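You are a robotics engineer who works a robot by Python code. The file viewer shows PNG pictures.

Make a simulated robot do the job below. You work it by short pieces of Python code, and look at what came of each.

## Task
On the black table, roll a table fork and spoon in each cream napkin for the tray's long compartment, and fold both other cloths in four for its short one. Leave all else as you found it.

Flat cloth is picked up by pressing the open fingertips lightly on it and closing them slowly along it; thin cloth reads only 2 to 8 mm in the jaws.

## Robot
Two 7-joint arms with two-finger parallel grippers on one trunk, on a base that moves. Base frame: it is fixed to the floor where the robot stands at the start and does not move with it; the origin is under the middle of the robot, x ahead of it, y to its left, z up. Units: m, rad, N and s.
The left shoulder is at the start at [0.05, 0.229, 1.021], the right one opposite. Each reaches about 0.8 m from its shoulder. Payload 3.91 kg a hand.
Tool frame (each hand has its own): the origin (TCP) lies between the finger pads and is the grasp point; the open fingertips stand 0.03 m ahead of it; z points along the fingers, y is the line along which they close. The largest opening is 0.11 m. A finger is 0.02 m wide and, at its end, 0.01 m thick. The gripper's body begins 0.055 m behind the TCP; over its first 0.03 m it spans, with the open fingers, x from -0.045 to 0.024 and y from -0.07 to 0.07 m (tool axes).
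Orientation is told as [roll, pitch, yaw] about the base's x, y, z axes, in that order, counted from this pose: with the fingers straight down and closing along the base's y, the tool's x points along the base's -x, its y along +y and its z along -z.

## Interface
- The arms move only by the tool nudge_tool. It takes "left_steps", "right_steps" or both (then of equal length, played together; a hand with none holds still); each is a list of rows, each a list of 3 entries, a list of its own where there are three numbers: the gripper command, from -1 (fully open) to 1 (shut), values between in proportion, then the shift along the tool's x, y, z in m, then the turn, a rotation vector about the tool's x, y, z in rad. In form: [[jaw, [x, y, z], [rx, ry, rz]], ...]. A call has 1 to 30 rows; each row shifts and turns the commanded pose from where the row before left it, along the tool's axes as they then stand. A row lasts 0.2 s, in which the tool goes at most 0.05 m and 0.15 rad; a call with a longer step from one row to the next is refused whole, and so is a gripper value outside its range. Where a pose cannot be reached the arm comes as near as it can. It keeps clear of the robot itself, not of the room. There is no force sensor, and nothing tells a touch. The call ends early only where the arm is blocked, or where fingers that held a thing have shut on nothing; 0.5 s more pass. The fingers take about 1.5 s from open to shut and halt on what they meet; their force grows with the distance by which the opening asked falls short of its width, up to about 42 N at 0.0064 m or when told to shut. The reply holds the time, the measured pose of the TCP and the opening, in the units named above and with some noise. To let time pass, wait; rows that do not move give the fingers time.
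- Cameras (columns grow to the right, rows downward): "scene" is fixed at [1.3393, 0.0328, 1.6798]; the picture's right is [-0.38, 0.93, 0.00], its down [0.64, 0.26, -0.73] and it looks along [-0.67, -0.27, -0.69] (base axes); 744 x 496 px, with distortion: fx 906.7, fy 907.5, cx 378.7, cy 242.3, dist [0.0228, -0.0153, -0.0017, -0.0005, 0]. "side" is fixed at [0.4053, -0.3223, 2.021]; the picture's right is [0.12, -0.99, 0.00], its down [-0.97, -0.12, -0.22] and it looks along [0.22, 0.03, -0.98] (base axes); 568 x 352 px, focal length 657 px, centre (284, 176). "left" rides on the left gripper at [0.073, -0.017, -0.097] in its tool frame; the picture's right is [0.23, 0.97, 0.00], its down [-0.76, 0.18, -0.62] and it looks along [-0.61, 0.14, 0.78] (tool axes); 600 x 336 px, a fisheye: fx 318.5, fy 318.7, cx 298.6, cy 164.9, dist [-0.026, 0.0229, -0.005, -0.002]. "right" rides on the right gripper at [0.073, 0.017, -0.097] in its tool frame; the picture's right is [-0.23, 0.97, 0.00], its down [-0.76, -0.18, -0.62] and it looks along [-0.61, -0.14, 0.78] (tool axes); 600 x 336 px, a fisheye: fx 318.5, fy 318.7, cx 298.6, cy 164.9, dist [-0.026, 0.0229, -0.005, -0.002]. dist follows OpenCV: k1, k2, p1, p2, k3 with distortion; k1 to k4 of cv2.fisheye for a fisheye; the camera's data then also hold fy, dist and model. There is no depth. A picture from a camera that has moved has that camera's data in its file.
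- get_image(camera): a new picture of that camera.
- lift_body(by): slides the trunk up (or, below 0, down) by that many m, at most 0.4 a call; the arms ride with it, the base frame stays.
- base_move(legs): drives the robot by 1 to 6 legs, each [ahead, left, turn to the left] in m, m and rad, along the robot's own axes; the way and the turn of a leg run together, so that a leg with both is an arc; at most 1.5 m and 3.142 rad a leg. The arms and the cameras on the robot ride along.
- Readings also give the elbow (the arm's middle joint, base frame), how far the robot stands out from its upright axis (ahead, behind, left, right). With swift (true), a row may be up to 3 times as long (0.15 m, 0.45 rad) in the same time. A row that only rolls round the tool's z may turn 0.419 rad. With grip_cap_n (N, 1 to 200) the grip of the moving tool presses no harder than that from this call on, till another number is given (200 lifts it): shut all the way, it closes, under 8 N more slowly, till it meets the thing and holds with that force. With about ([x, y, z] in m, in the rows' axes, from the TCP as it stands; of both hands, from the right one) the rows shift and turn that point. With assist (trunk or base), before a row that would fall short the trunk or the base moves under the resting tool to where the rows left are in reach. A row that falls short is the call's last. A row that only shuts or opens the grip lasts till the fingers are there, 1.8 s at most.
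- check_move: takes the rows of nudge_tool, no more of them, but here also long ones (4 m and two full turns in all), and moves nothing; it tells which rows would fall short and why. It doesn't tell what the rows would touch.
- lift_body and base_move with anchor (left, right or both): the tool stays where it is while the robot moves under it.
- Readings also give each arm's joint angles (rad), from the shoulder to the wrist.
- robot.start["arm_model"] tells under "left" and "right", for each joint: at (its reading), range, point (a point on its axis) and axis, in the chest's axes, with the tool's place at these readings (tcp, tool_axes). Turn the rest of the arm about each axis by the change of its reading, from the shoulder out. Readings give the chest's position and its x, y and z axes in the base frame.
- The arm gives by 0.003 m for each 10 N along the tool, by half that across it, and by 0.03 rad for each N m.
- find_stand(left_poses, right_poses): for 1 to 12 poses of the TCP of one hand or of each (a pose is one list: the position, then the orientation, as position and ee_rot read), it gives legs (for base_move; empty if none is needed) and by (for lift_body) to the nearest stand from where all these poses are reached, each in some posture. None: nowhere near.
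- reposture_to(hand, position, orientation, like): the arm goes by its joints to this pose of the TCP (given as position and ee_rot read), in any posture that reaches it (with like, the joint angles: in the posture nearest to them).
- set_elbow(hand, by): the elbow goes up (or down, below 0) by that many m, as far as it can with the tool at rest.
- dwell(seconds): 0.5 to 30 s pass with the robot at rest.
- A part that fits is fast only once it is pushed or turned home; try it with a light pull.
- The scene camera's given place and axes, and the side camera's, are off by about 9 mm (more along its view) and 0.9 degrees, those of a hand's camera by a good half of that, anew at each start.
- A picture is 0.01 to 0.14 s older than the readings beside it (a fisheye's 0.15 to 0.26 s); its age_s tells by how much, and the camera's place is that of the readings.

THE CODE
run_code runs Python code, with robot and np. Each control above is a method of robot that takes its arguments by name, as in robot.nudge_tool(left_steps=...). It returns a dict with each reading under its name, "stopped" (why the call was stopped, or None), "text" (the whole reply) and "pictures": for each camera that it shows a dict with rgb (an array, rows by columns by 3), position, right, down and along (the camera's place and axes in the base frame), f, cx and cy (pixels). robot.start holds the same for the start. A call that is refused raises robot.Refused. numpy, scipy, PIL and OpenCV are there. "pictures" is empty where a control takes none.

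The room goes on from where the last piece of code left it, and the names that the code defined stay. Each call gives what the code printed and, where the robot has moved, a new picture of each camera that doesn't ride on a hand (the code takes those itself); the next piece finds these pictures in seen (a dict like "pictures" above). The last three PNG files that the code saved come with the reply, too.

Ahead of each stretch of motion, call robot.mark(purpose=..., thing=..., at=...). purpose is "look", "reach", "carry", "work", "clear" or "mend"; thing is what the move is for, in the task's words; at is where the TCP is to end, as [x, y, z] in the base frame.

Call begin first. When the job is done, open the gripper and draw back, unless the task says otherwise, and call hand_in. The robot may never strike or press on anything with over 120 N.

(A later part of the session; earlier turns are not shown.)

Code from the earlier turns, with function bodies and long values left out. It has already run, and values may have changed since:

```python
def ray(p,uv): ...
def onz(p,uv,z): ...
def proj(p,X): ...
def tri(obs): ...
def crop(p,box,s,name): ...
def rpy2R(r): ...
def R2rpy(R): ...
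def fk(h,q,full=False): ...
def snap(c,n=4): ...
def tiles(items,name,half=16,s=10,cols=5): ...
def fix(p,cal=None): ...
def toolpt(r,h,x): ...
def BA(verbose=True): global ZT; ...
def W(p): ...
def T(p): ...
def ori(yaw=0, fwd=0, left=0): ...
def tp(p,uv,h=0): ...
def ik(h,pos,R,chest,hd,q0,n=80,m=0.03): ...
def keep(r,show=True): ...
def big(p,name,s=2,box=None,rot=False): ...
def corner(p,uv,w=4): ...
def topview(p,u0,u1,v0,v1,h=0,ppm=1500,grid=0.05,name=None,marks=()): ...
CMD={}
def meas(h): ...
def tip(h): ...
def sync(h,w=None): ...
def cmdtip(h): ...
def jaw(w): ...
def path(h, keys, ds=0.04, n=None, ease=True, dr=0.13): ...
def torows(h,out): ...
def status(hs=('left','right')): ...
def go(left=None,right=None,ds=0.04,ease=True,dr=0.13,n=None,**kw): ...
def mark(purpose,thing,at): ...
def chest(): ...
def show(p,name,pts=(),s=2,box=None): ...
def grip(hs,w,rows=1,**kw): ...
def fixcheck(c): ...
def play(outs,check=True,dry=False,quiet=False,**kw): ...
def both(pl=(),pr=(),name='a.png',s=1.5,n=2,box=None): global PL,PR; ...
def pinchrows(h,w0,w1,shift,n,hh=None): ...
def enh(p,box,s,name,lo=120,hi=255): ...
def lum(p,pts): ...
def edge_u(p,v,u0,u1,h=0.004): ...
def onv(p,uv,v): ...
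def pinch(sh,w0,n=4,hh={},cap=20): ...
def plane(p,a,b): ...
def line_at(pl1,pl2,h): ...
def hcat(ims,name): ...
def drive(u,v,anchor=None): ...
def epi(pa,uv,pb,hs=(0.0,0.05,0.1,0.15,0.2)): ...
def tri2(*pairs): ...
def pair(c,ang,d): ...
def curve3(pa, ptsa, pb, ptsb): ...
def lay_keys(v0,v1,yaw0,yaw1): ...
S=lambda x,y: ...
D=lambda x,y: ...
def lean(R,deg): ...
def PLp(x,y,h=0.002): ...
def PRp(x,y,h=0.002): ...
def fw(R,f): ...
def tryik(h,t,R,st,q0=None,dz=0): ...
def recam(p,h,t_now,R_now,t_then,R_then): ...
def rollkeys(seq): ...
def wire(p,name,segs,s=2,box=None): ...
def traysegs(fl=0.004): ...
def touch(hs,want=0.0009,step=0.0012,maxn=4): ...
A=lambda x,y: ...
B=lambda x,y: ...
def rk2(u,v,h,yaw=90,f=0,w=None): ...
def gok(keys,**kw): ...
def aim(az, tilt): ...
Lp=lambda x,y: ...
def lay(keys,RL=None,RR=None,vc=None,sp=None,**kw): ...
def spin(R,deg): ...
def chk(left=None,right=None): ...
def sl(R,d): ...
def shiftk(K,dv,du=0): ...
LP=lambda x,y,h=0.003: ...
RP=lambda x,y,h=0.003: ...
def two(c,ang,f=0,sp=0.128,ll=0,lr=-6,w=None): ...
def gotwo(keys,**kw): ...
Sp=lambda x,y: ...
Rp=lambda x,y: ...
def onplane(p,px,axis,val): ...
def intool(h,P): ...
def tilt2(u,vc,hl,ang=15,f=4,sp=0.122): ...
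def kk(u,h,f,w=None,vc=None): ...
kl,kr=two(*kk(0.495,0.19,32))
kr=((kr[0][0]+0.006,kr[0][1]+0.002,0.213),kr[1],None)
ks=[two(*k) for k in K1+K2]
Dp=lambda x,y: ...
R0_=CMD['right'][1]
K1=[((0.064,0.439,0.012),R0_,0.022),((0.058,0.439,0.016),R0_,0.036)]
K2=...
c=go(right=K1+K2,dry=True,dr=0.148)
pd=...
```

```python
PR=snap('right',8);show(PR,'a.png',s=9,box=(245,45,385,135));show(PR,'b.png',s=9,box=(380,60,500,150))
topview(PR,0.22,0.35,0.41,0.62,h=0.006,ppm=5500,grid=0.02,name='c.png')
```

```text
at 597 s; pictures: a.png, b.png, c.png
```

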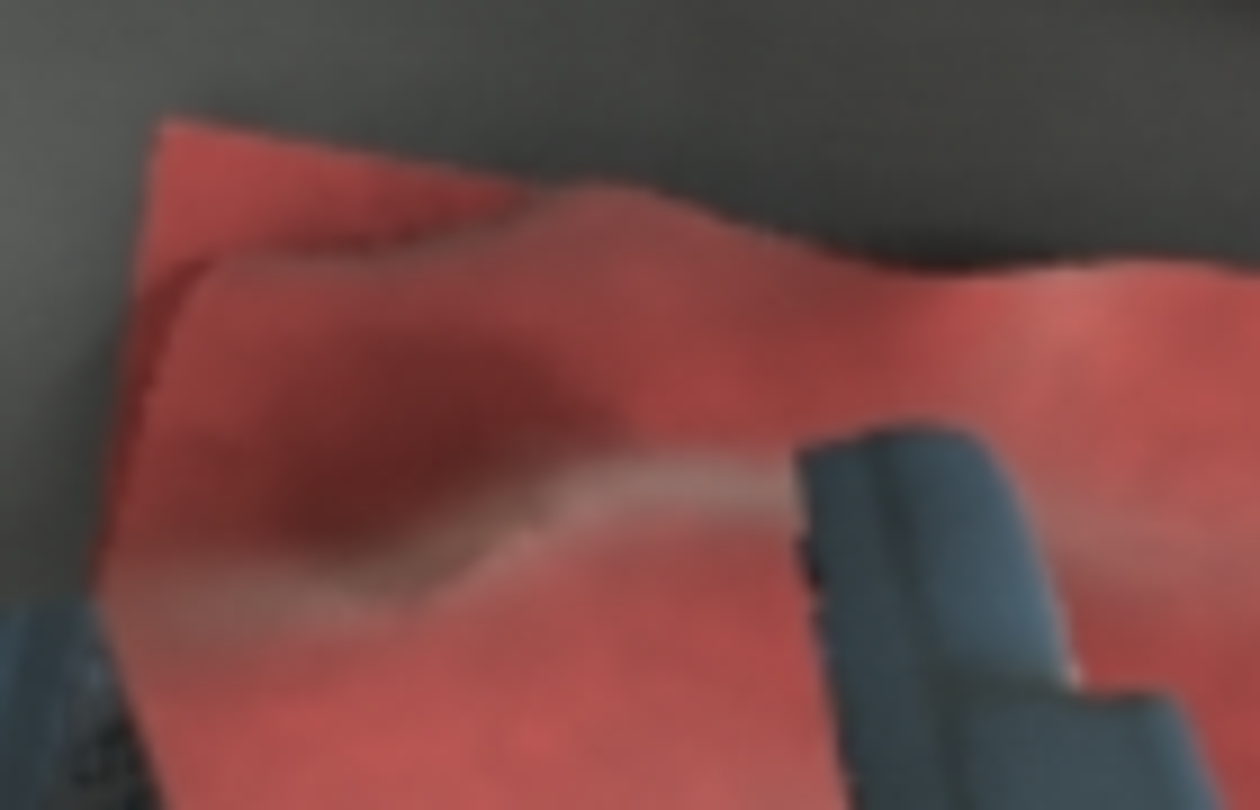

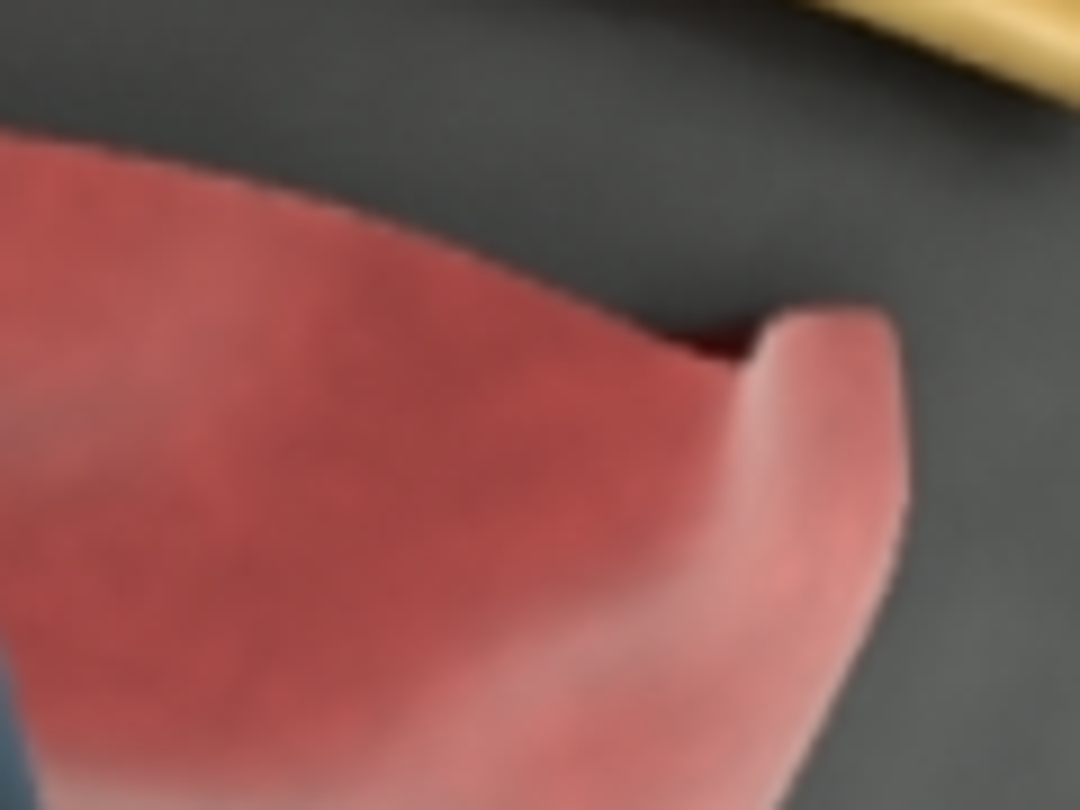

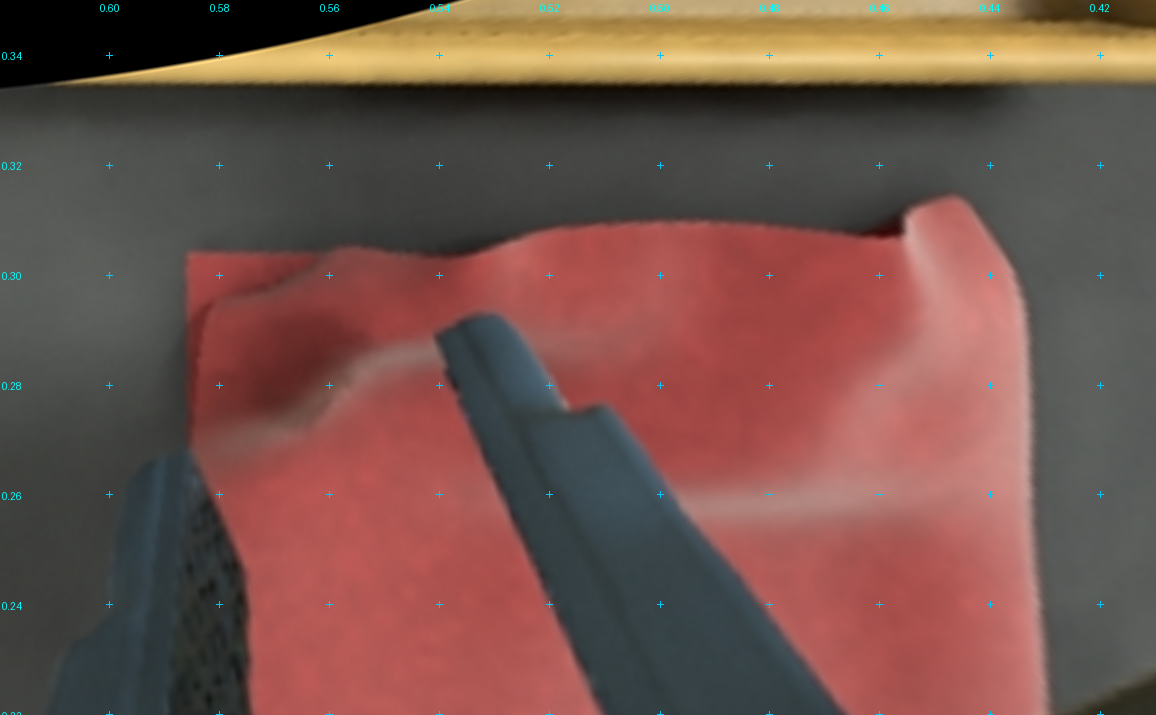

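```python
mark('reach','red cloth, short end',(0.05,0.44,0.004))
RRp=ori(90)
K=[((0.23,0.49,0.075),ori(160),0.045),((0.10,0.435,0.06),ori(105),0.05),((0.05,0.437,0.035),RRp,0.05)]
c=go(right=K,dry=True,dr=0.148)
if fixcheck(c):
    go(right=K,dr=0.148)
    both(name='a.png',n=2);ps=snap('scene',3);show(ps,'b.png',s=4,box=(420,280,700,496))
```

```text
15 every row is in reach
t 600.2 rows 15
right tip [0.0489 0.4381 0.0344] meas-cmd mm [-1.1  1.1 -0.6] rot [-0.001 -0.002  0.004] w 0.0502 q [1.628, 0.297, -1.998, 2.37, 1.307, -1.251, 0.529]
at 600 s; pictures: scene, side, a.png, b.png
```

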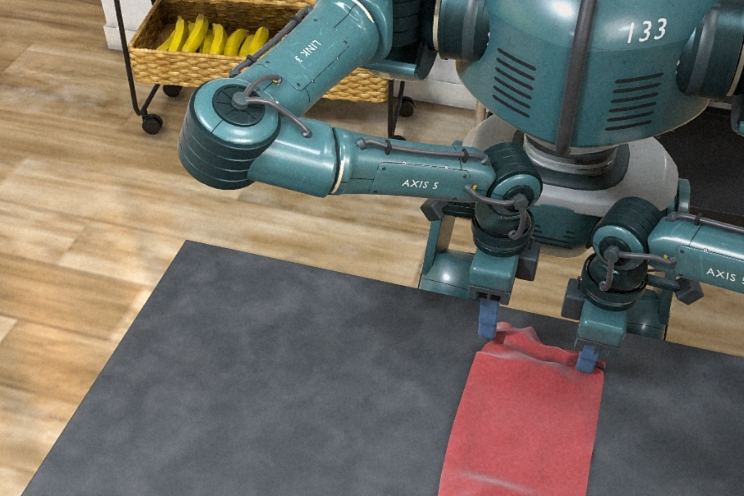

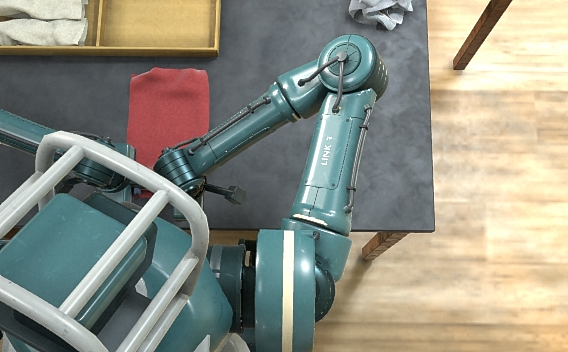

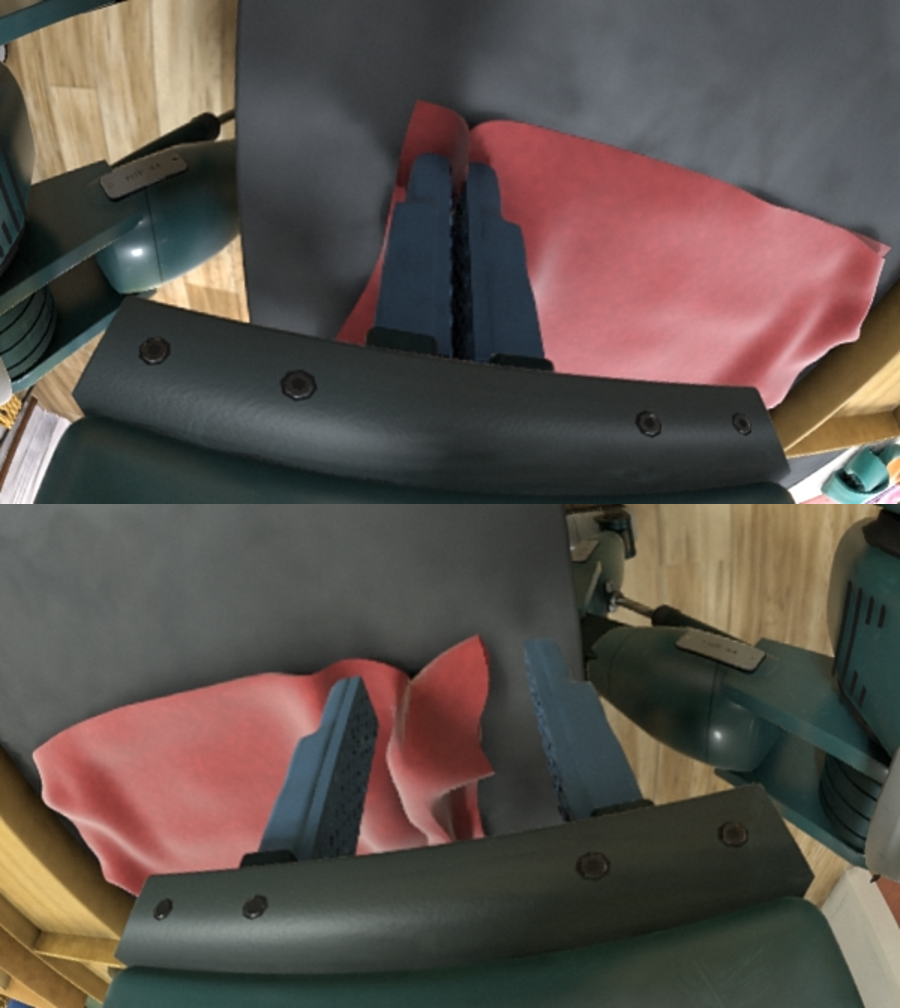

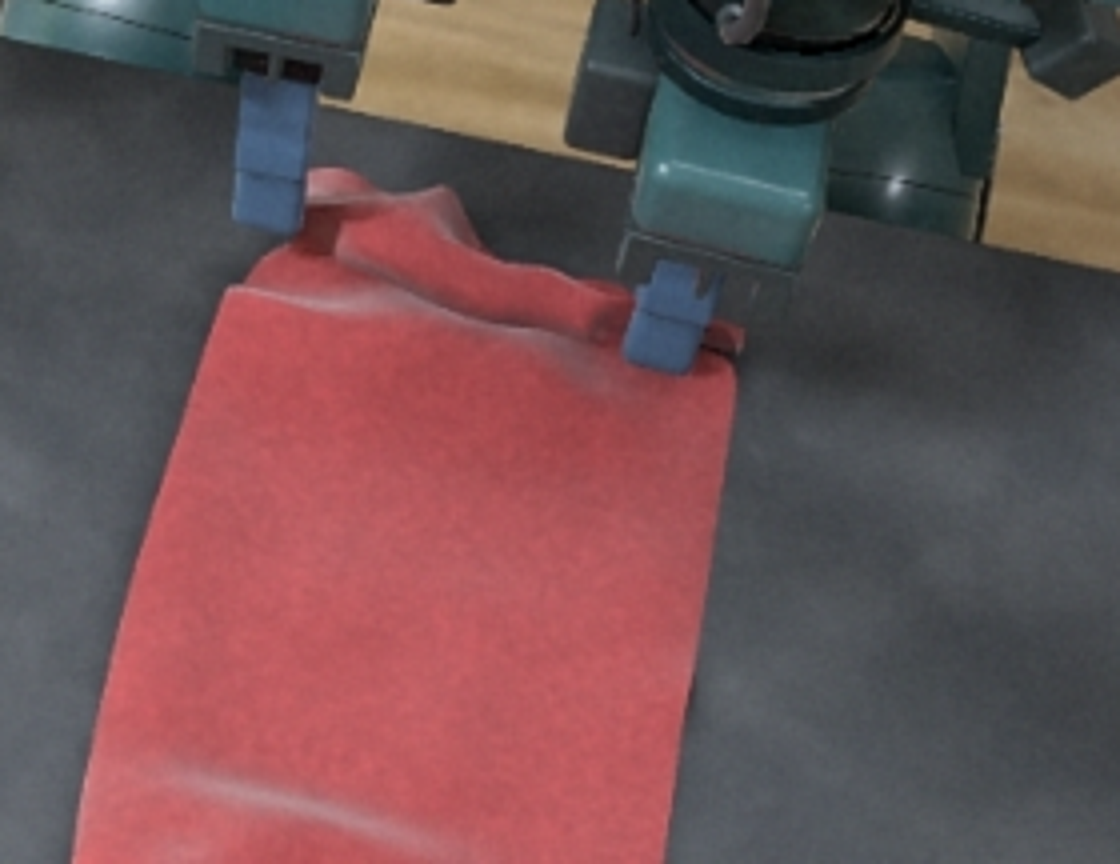

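```python
for h in (0.005,0.012,0.02): print(h,PRp(408,682,h),PRp(390,745,h),PRp(478,635,h),PRp(345,660,h))
Sp=lambda x,y:(420+x/4,280+y/4)
print(tri2((PR,(493/1.5,(773-504)/1.5)),(ps,Sp(443,188))))
print(tri2((PR,(390/1.5,(745-504)/1.5)),(ps,Sp(345,215))))
show(PR,'a.png',s=7,box=(190,70,350,235))
```

```text
0.005 [0.0677 0.4511 0.005 ] [0.0835 0.479  0.005 ] [0.0376 0.4375 0.005 ] [0.0885 0.436  0.005 ]
0.012 [0.0661 0.4472 0.012 ] [0.0812 0.4739 0.012 ] [0.0373 0.4343 0.012 ] [0.086  0.4328 0.012 ]
0.02 [0.0642 0.4429 0.02  ] [0.0785 0.4681 0.02  ] [0.037  0.4306 0.02  ] [0.0831 0.4292 0.02  ]
(array([0.0428, 0.4899, 0.0202]), [0.0007, 0.0007])
(array([0.074 , 0.4617, 0.0316]), [0.0019, 0.0019])
at 600 s; pictures: a.png
```

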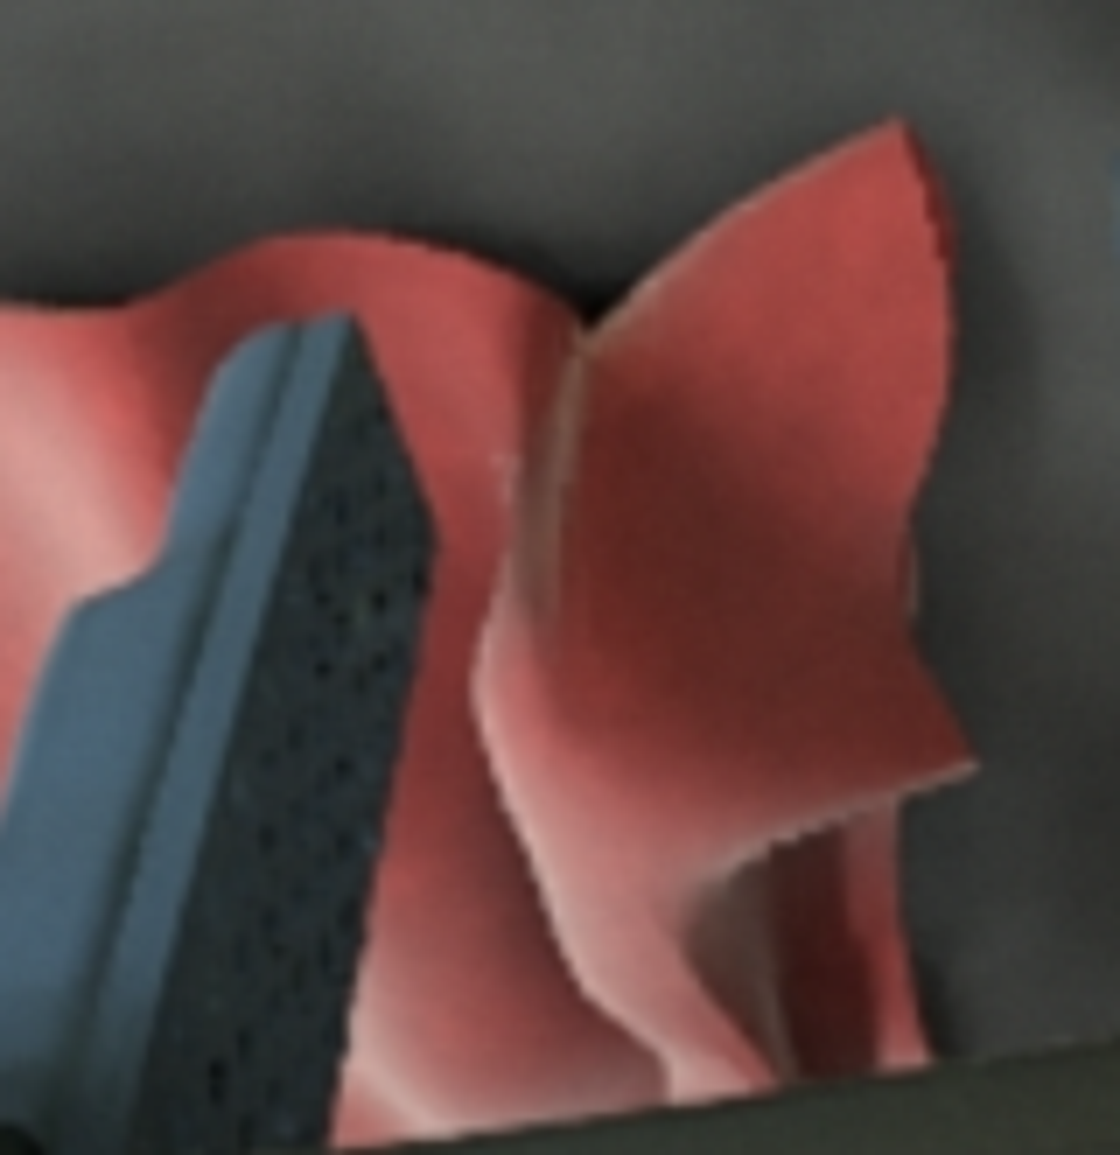

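```python
status()
both(name='b.png')
```

```text
left tip [0.0727 0.561  0.0081] meas-cmd mm [ 2.7  0.  -0.9] rot [-0.002 -0.009 -0.   ] w 0.003 q [1.408, 0.525, -1.923, 2.356, 1.133, -1.325, 0.335]
right tip [0.0489 0.4381 0.0344] meas-cmd mm [-1.1  1.1 -0.6] rot [-0.001 -0.002  0.004] w 0.0502 q [1.628, 0.297, -1.998, 2.37, 1.307, -1.251, 0.529]
at 600 s; pictures: b.png
```

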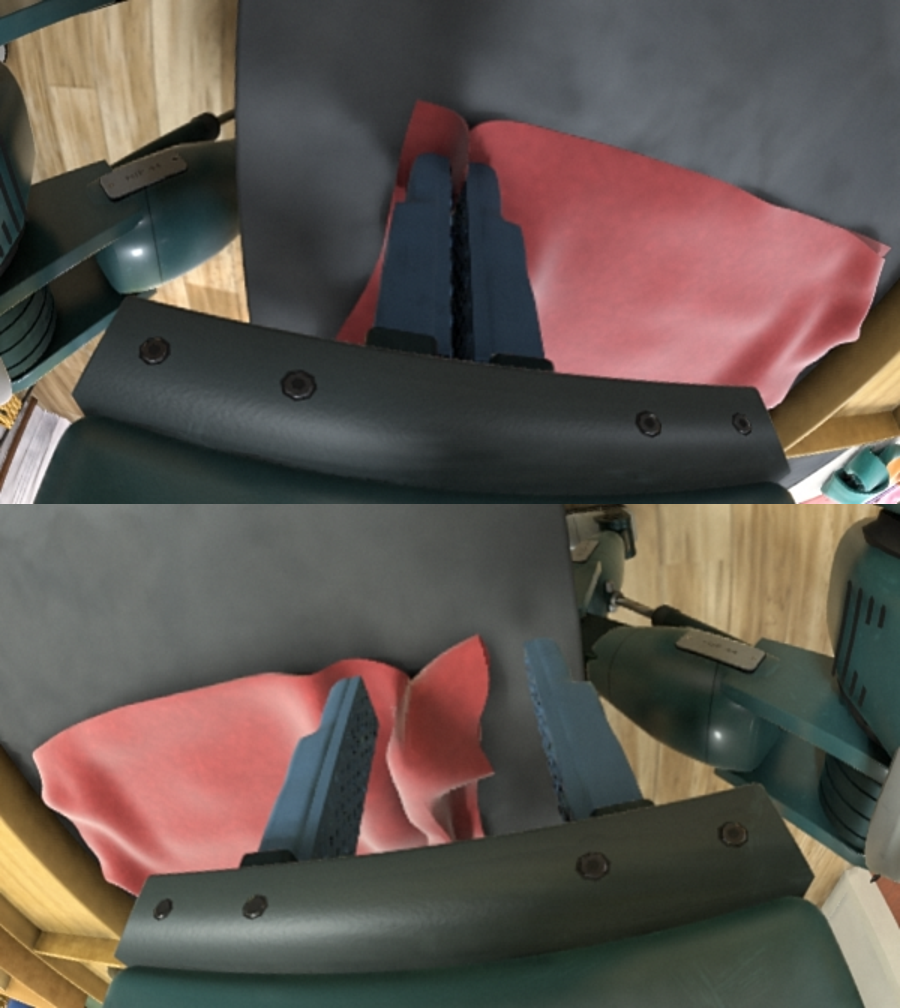

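```python
S=snap('scene',3);D=snap('side',3)
show(S,'s.png',s=1.6);show(D,'d.png',s=2)
PR=snap('right',4)
show(PR,'r.png',[(0.04,0.445,0.007),(0.09,0.445,0.007),(0.065,0.445,0.007),(0.04,0.435,0.007),(0.09,0.435,0.007)],s=4,box=(150,60,420,260))
print(CMD['right'],cmdtip('right'),cmdtip('left'))
```

```text
[array([ 0.6019, -0.1318,  0.8597]), array([[ 0.1083, -0.9941,  0.    ],
       [-0.9941, -0.1083, -0.    ],
       [ 0.    ,  0.    , -1.    ]]), 0.05] [0.05  0.437 0.035] [0.07  0.561 0.009]
at 600 s; pictures: s.png, d.png, r.png
```

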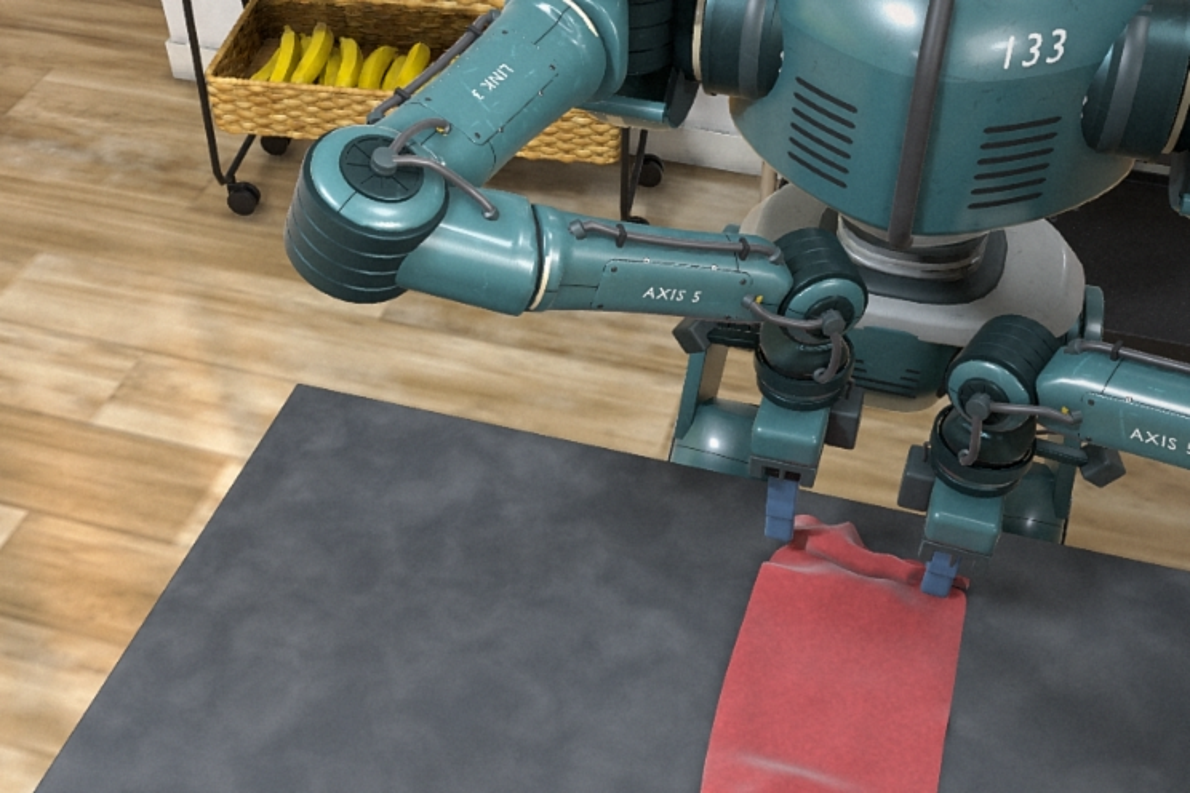

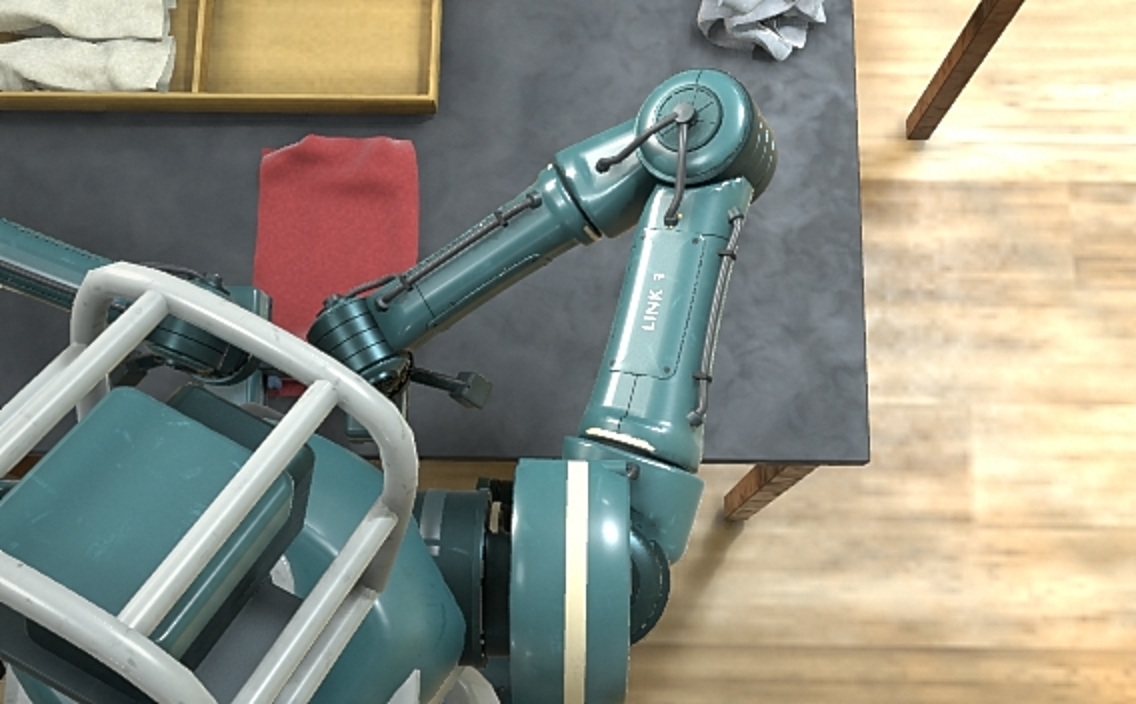

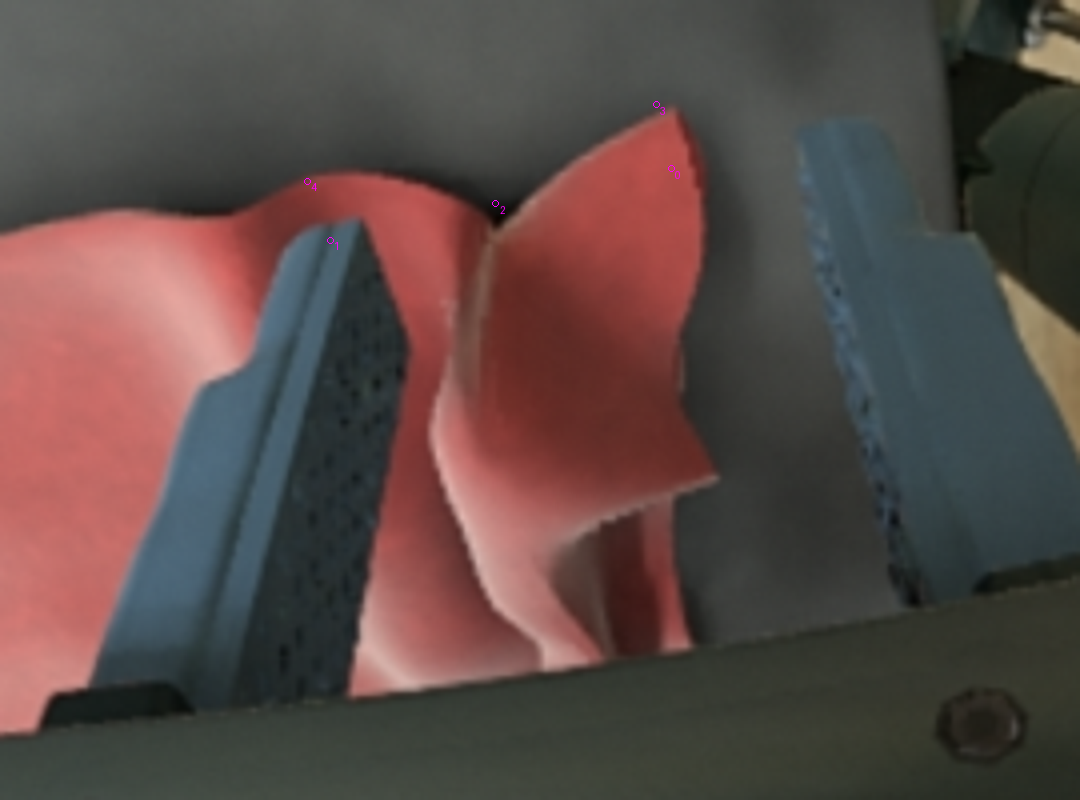

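```python
mark('reach','red cloth (folded corner)',(0.068,0.444,0.006))
go(right=[((0.063,0.442,0.026),None,0.048),((0.065,0.444,0.006),None,0.044)],n=4)
pinch({'right':(0.005,0.0,0.0)},0.044,n=3,cap=20)
both(name='b.png')
```

```text
t 601.3 rows 4
right tip [0.0646 0.445  0.0062] meas-cmd mm [-0.4  1.   0.2] rot [-0.004  0.    -0.005] w 0.0442 q [1.571, 0.283, -2.046, 2.276, 1.251, -1.216, 0.483]
t 602.5 rows 4
right tip [0.0689 0.4451 0.0058] meas-cmd mm [-1.1  1.1 -0.2] rot [ 0.     0.003 -0.004] w 0.0215 q [1.573, 0.291, -2.044, 2.264, 1.26, -1.21, 0.459]
at 603 s; pictures: scene, side, b.png
```

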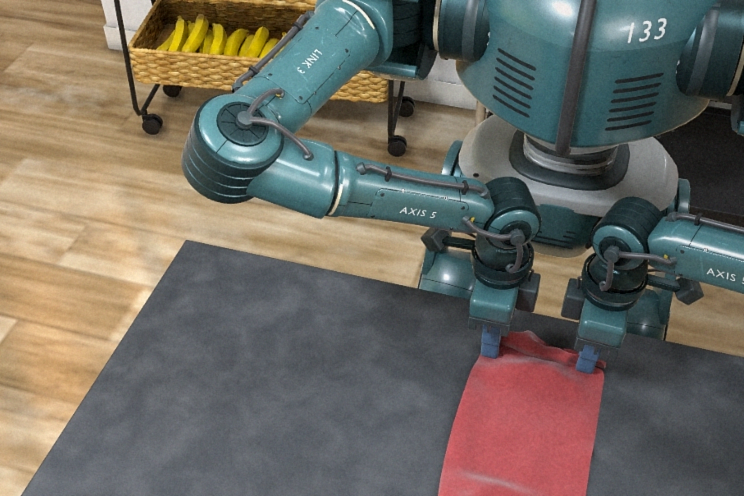

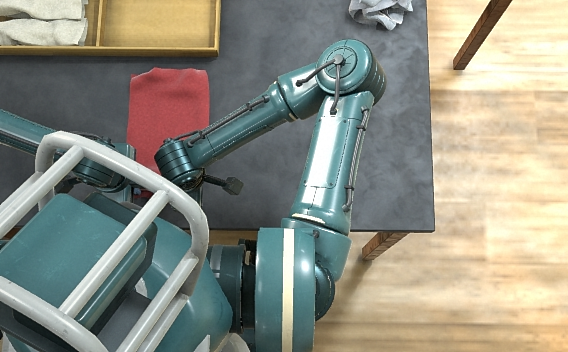

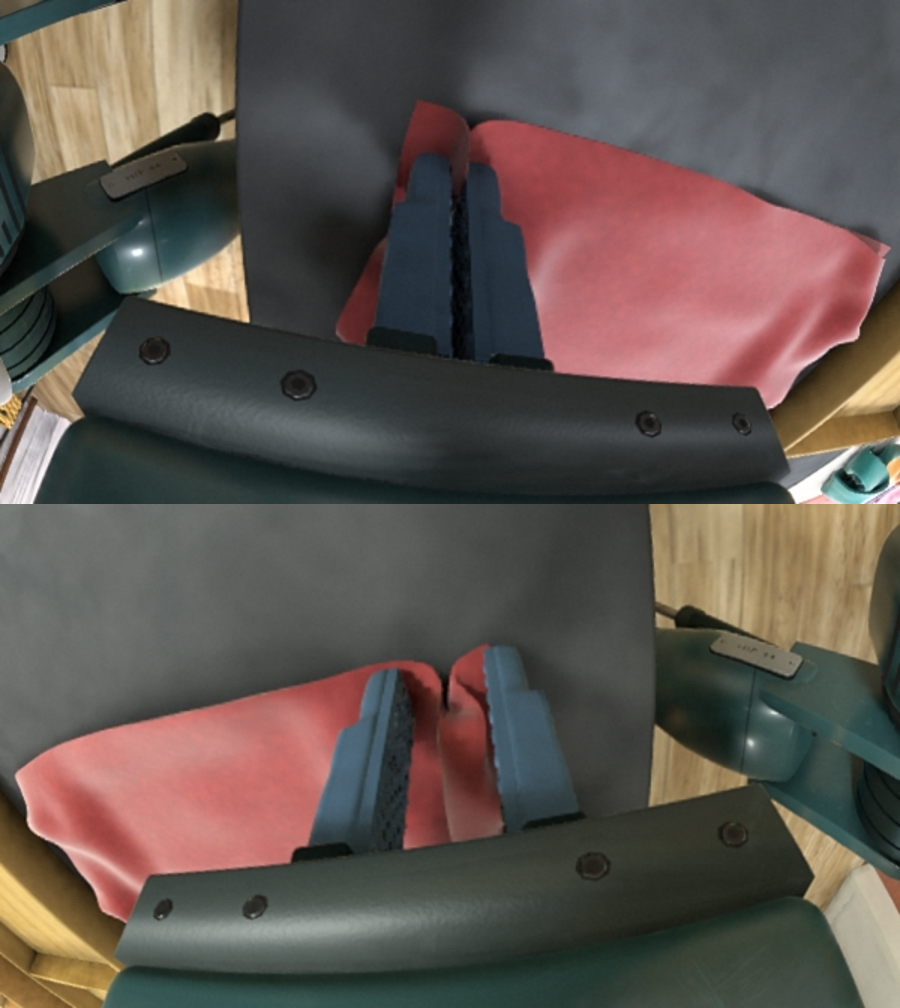

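```python
both(name='b.png',n=3)
r=PR['rs'][-1]
print({k:v for k,v in r.items() if k not in ('text',)})
print(r.get('text'))
```

```text
{'stopped': None, 'taken': ''}
taken
at 603 s; pictures: b.png
```

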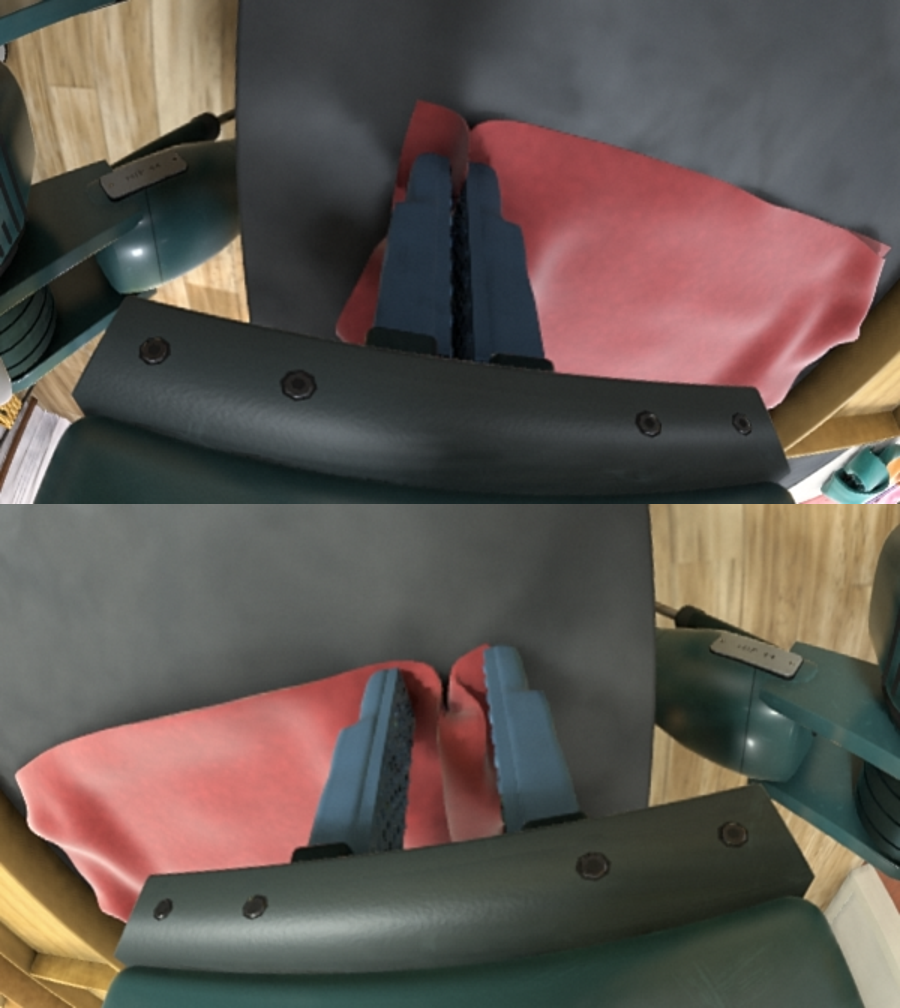

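```python
r=keep(robot.dwell(seconds=0.5),False)
status()
both(name='b.png',n=2)
```

```text
left tip [0.0727 0.561  0.008 ] meas-cmd mm [ 2.7  0.  -1. ] rot [-0.002 -0.009 -0.   ] w 0.003 q [1.408, 0.525, -1.923, 2.356, 1.133, -1.325, 0.335]
right tip [0.0693 0.4454 0.0059] meas-cmd mm [-0.7  1.4 -0.1] rot [ 0.002  0.002 -0.004] w 0.0102 q [1.573, 0.291, -2.044, 2.264, 1.258, -1.211, 0.459]
at 603 s; pictures: scene, side, b.png
```

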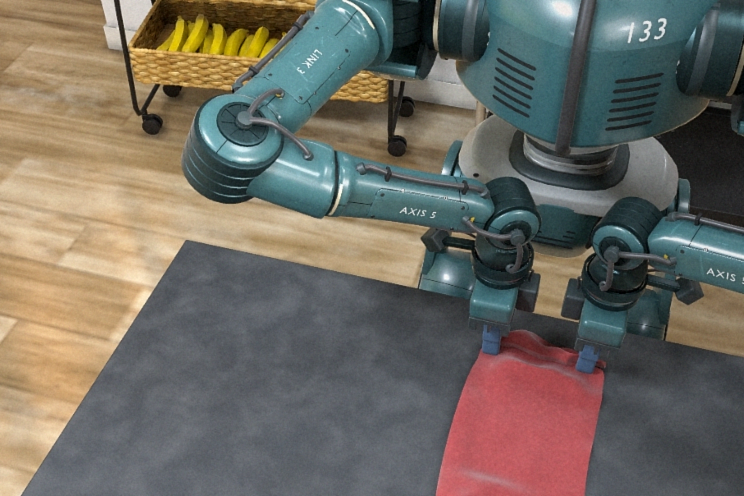

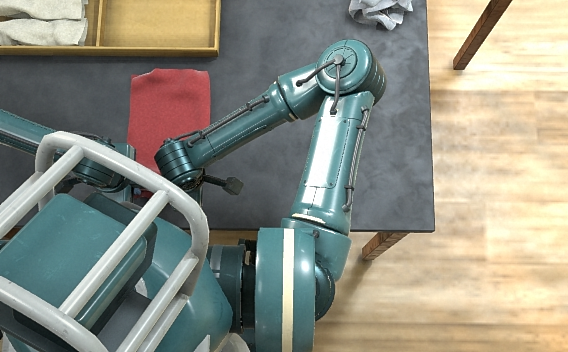

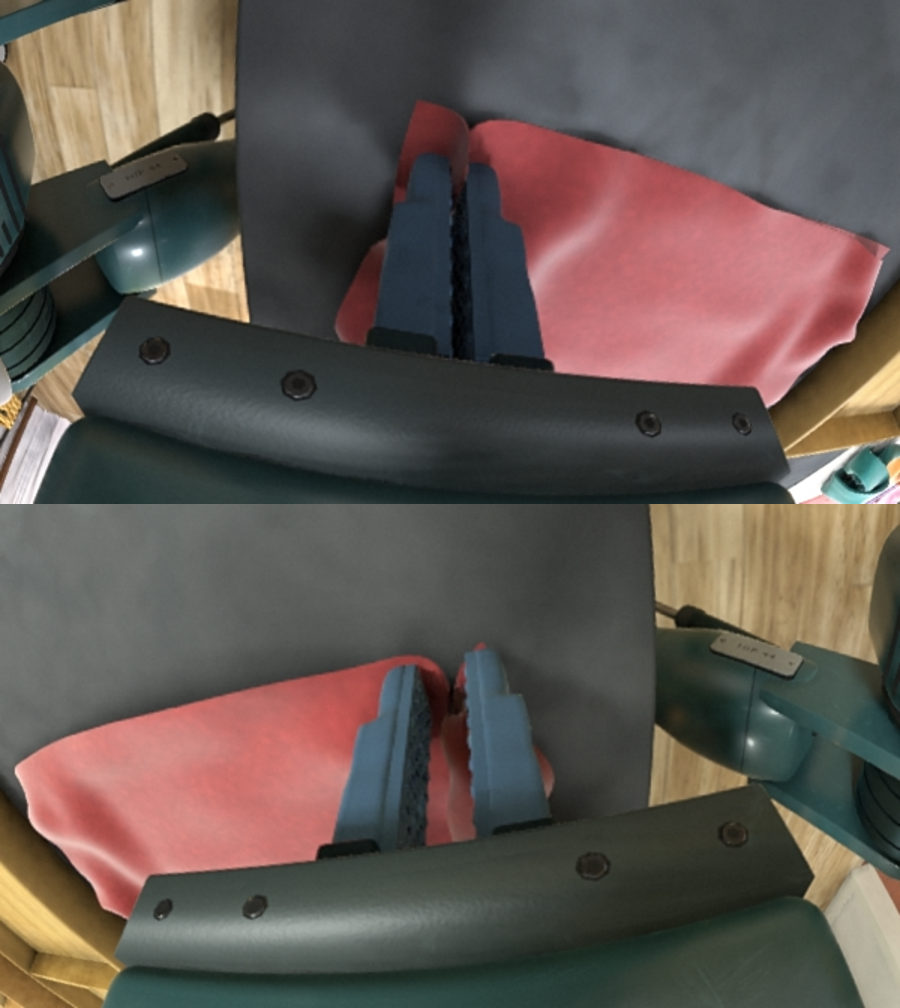

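```python
r=keep(robot.dwell(seconds=0.8),False)
status()
both(name='b.png',n=2)
print(cmdtip('left'),cmdtip('right'))
```

```text
left tip [0.0726 0.5611 0.008 ] meas-cmd mm [ 2.6  0.1 -1. ] rot [-0.002 -0.009 -0.   ] w 0.003 q [1.408, 0.525, -1.923, 2.356, 1.133, -1.325, 0.335]
right tip [0.0693 0.4453 0.0058] meas-cmd mm [-0.7  1.3 -0.2] rot [ 0.002  0.002 -0.002] w 0.0026 q [1.573, 0.293, -2.044, 2.265, 1.257, -1.21, 0.459]
[0.07  0.561 0.009] [0.07  0.444 0.006]
at 604 s; pictures: scene, side, b.png
```

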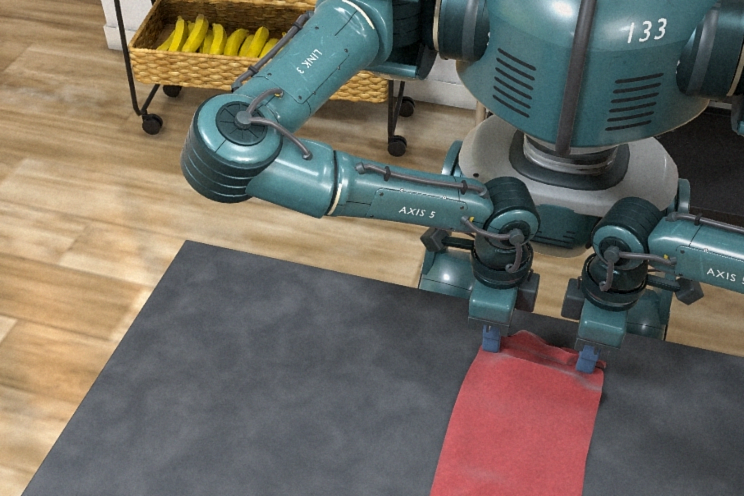

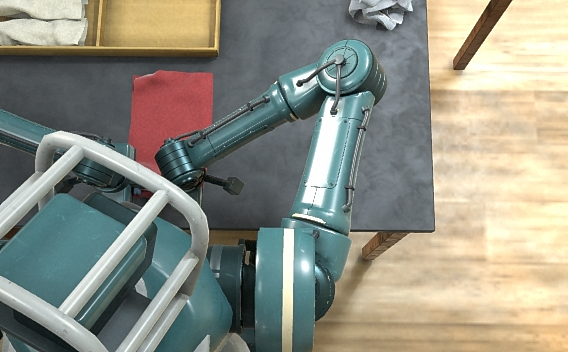

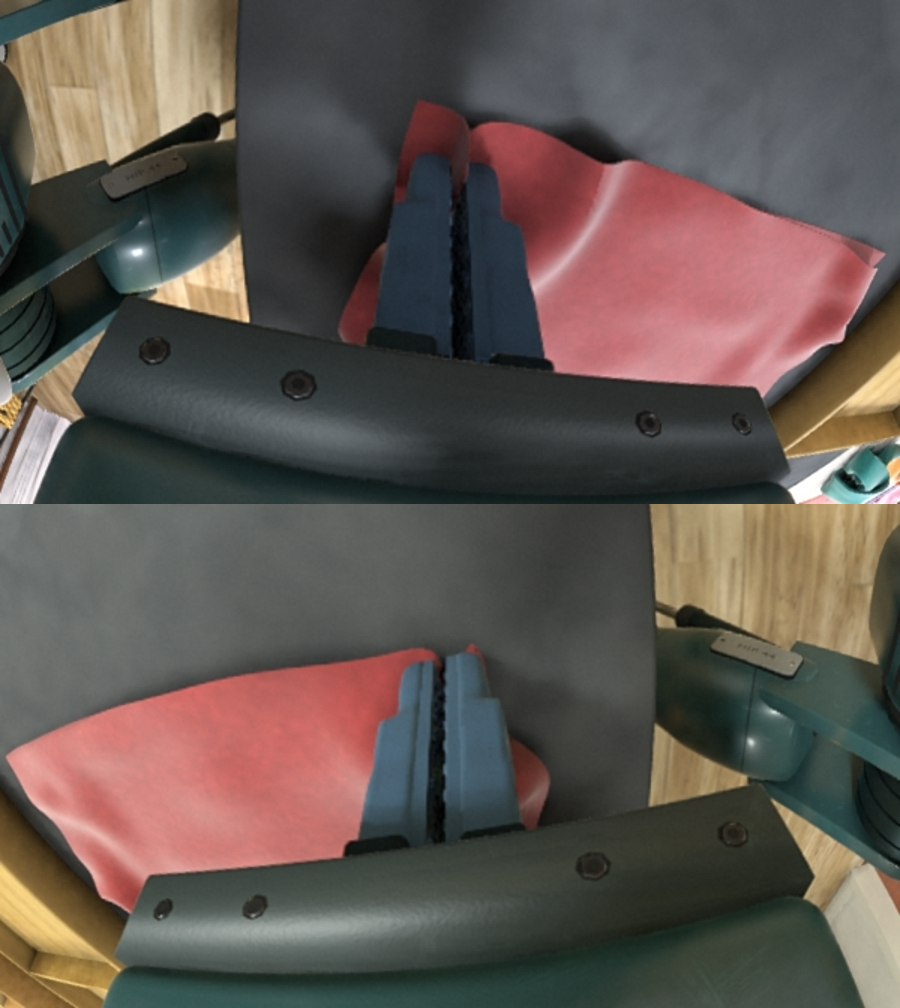

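```python
def tryk(keys):
    ks=[two(*k) for k in keys]
    args={}
    for i,h in enumerate(('left','right')):
        out=[];w=CMD[h][2]
        for k in ks:
            p,R,ww=k[i]
            out.append((W(np.array(p,float))-0.03*R[:,2],R,w))
        args[h+'_steps']=torows(h,out)
    c=robot.check_move(**args);return c
for u in (0.40,0.42,0.44,0.46):
    for f in (0,8,15,22):
        c=tryk([kk(0.2,0.3,10,vc=0.52),kk(u,0.012,f,vc=0.525)])
        print(u,f,c['text'][:260].replace('\n',' '))
```

```text
0.4 0 every row is in reach
0.4 8 every row is in reach
0.4 15 every row is in reach
0.4 22 every row is in reach
0.42 0 every row is in reach
0.42 8 every row is in reach
0.42 15 every row is in reach
0.42 22 every row is in reach
0.44 0 every row is in reach
0.44 8 every row is in reach
0.44 15 every row is in reach
0.44 22 every row is in reach
0.46 0 right hand would fall short: row 2 (row 2: the arm is stretched; short by 0.019 m and 0.0 rad; no clear posture reaches the last pose from here; it does with the base 0.1 m ahead and 0.0 to the left; it does with the tool turned by [0.052, -0.524, -0.035] rad 
0.46 8 every row is in reach
0.46 15 every row is in reach
0.46 22 every row is in reach
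at 604 s; pictures: scene, side
```

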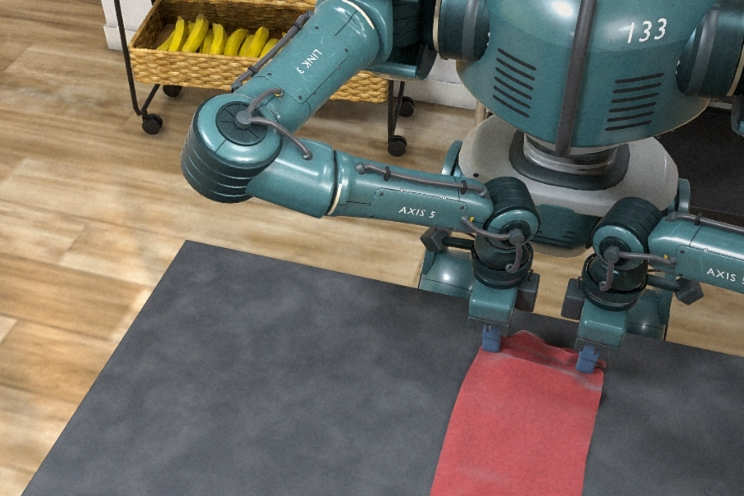

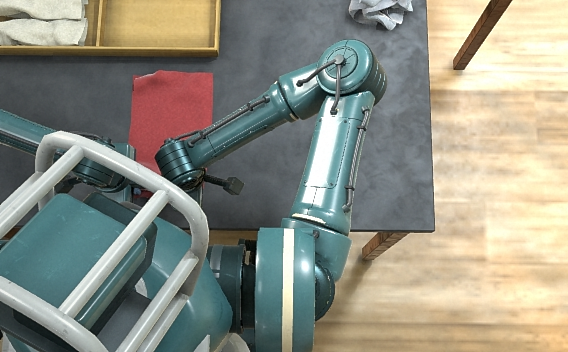

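```python
VT=0.528
mark('carry','red cloth',(0.385,VT,0.295))
keys=[kk(0.105,0.07,0,vc=0.504),kk(0.195,0.19,5,vc=0.51),kk(0.29,0.29,12,vc=0.52),kk(0.385,0.295,18)]
gotwo(keys,ds=0.03,grip_cap_n=200)
keep(robot.dwell(seconds=0.5),False)
both(name='b.png',n=2)
```

```text
t 608.0 rows 17
left tip [0.3859 0.589  0.2952] meas-cmd mm [0.9 0.  0.2] rot [-0.    -0.001  0.001] w 0.003 q [1.89, 0.466, -1.538, 1.44, 1.6, -1.564, -0.593]
right tip [0.385  0.4675 0.2944] meas-cmd mm [ 0.   0.5 -0.6] rot [-0.001  0.001  0.002] w 0.0023 q [1.983, 0.234, -1.681, 1.297, 1.712, -1.468, -0.522]
at 610 s; pictures: scene, side, b.png
```

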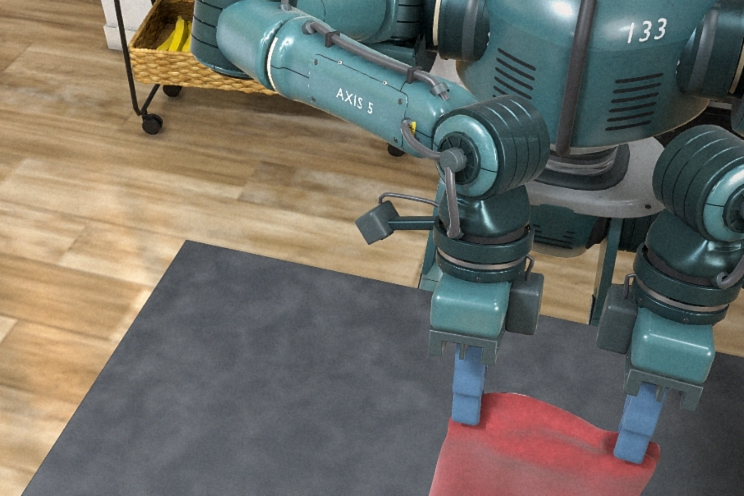

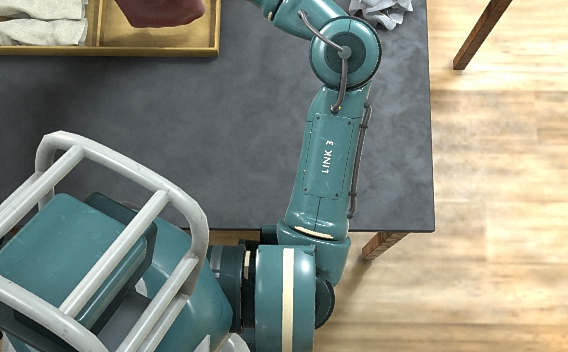

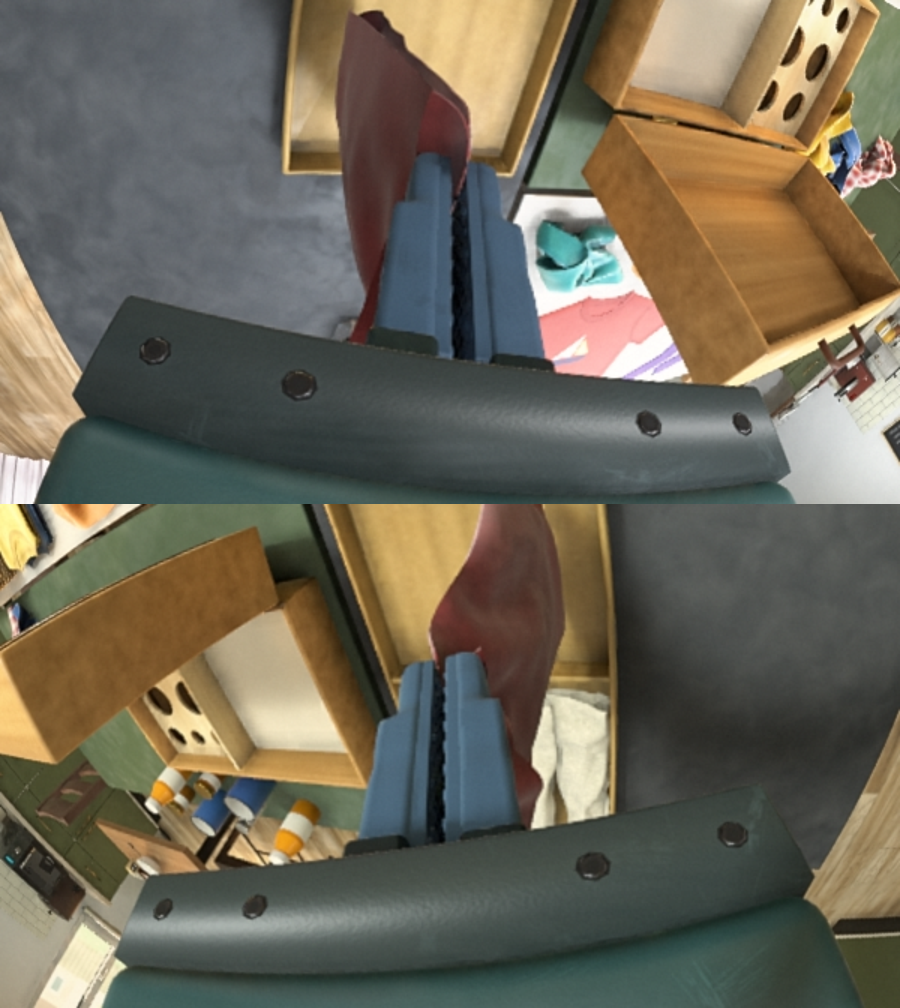

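```python
D=snap('side',4)
show(D,'d.png',s=6,box=(90,0,240,70))
PL=snap('left',3);PR=snap('right',3)
show(PL,'l.png',s=4,box=(170,0,400,180))
for px in [(118,5),(135,27),(170,24),(205,14)]:
    print(px,tp(D,px,0.05))
```

```text
(118, 5) [[0.4247 0.6063 0.05  ]]
(135, 27) [[0.3792 0.5706 0.05  ]]
(170, 24) [[0.386  0.5037 0.05  ]]
(205, 14) [[0.4074 0.4373 0.05  ]]
at 610 s; pictures: d.png, l.png
```

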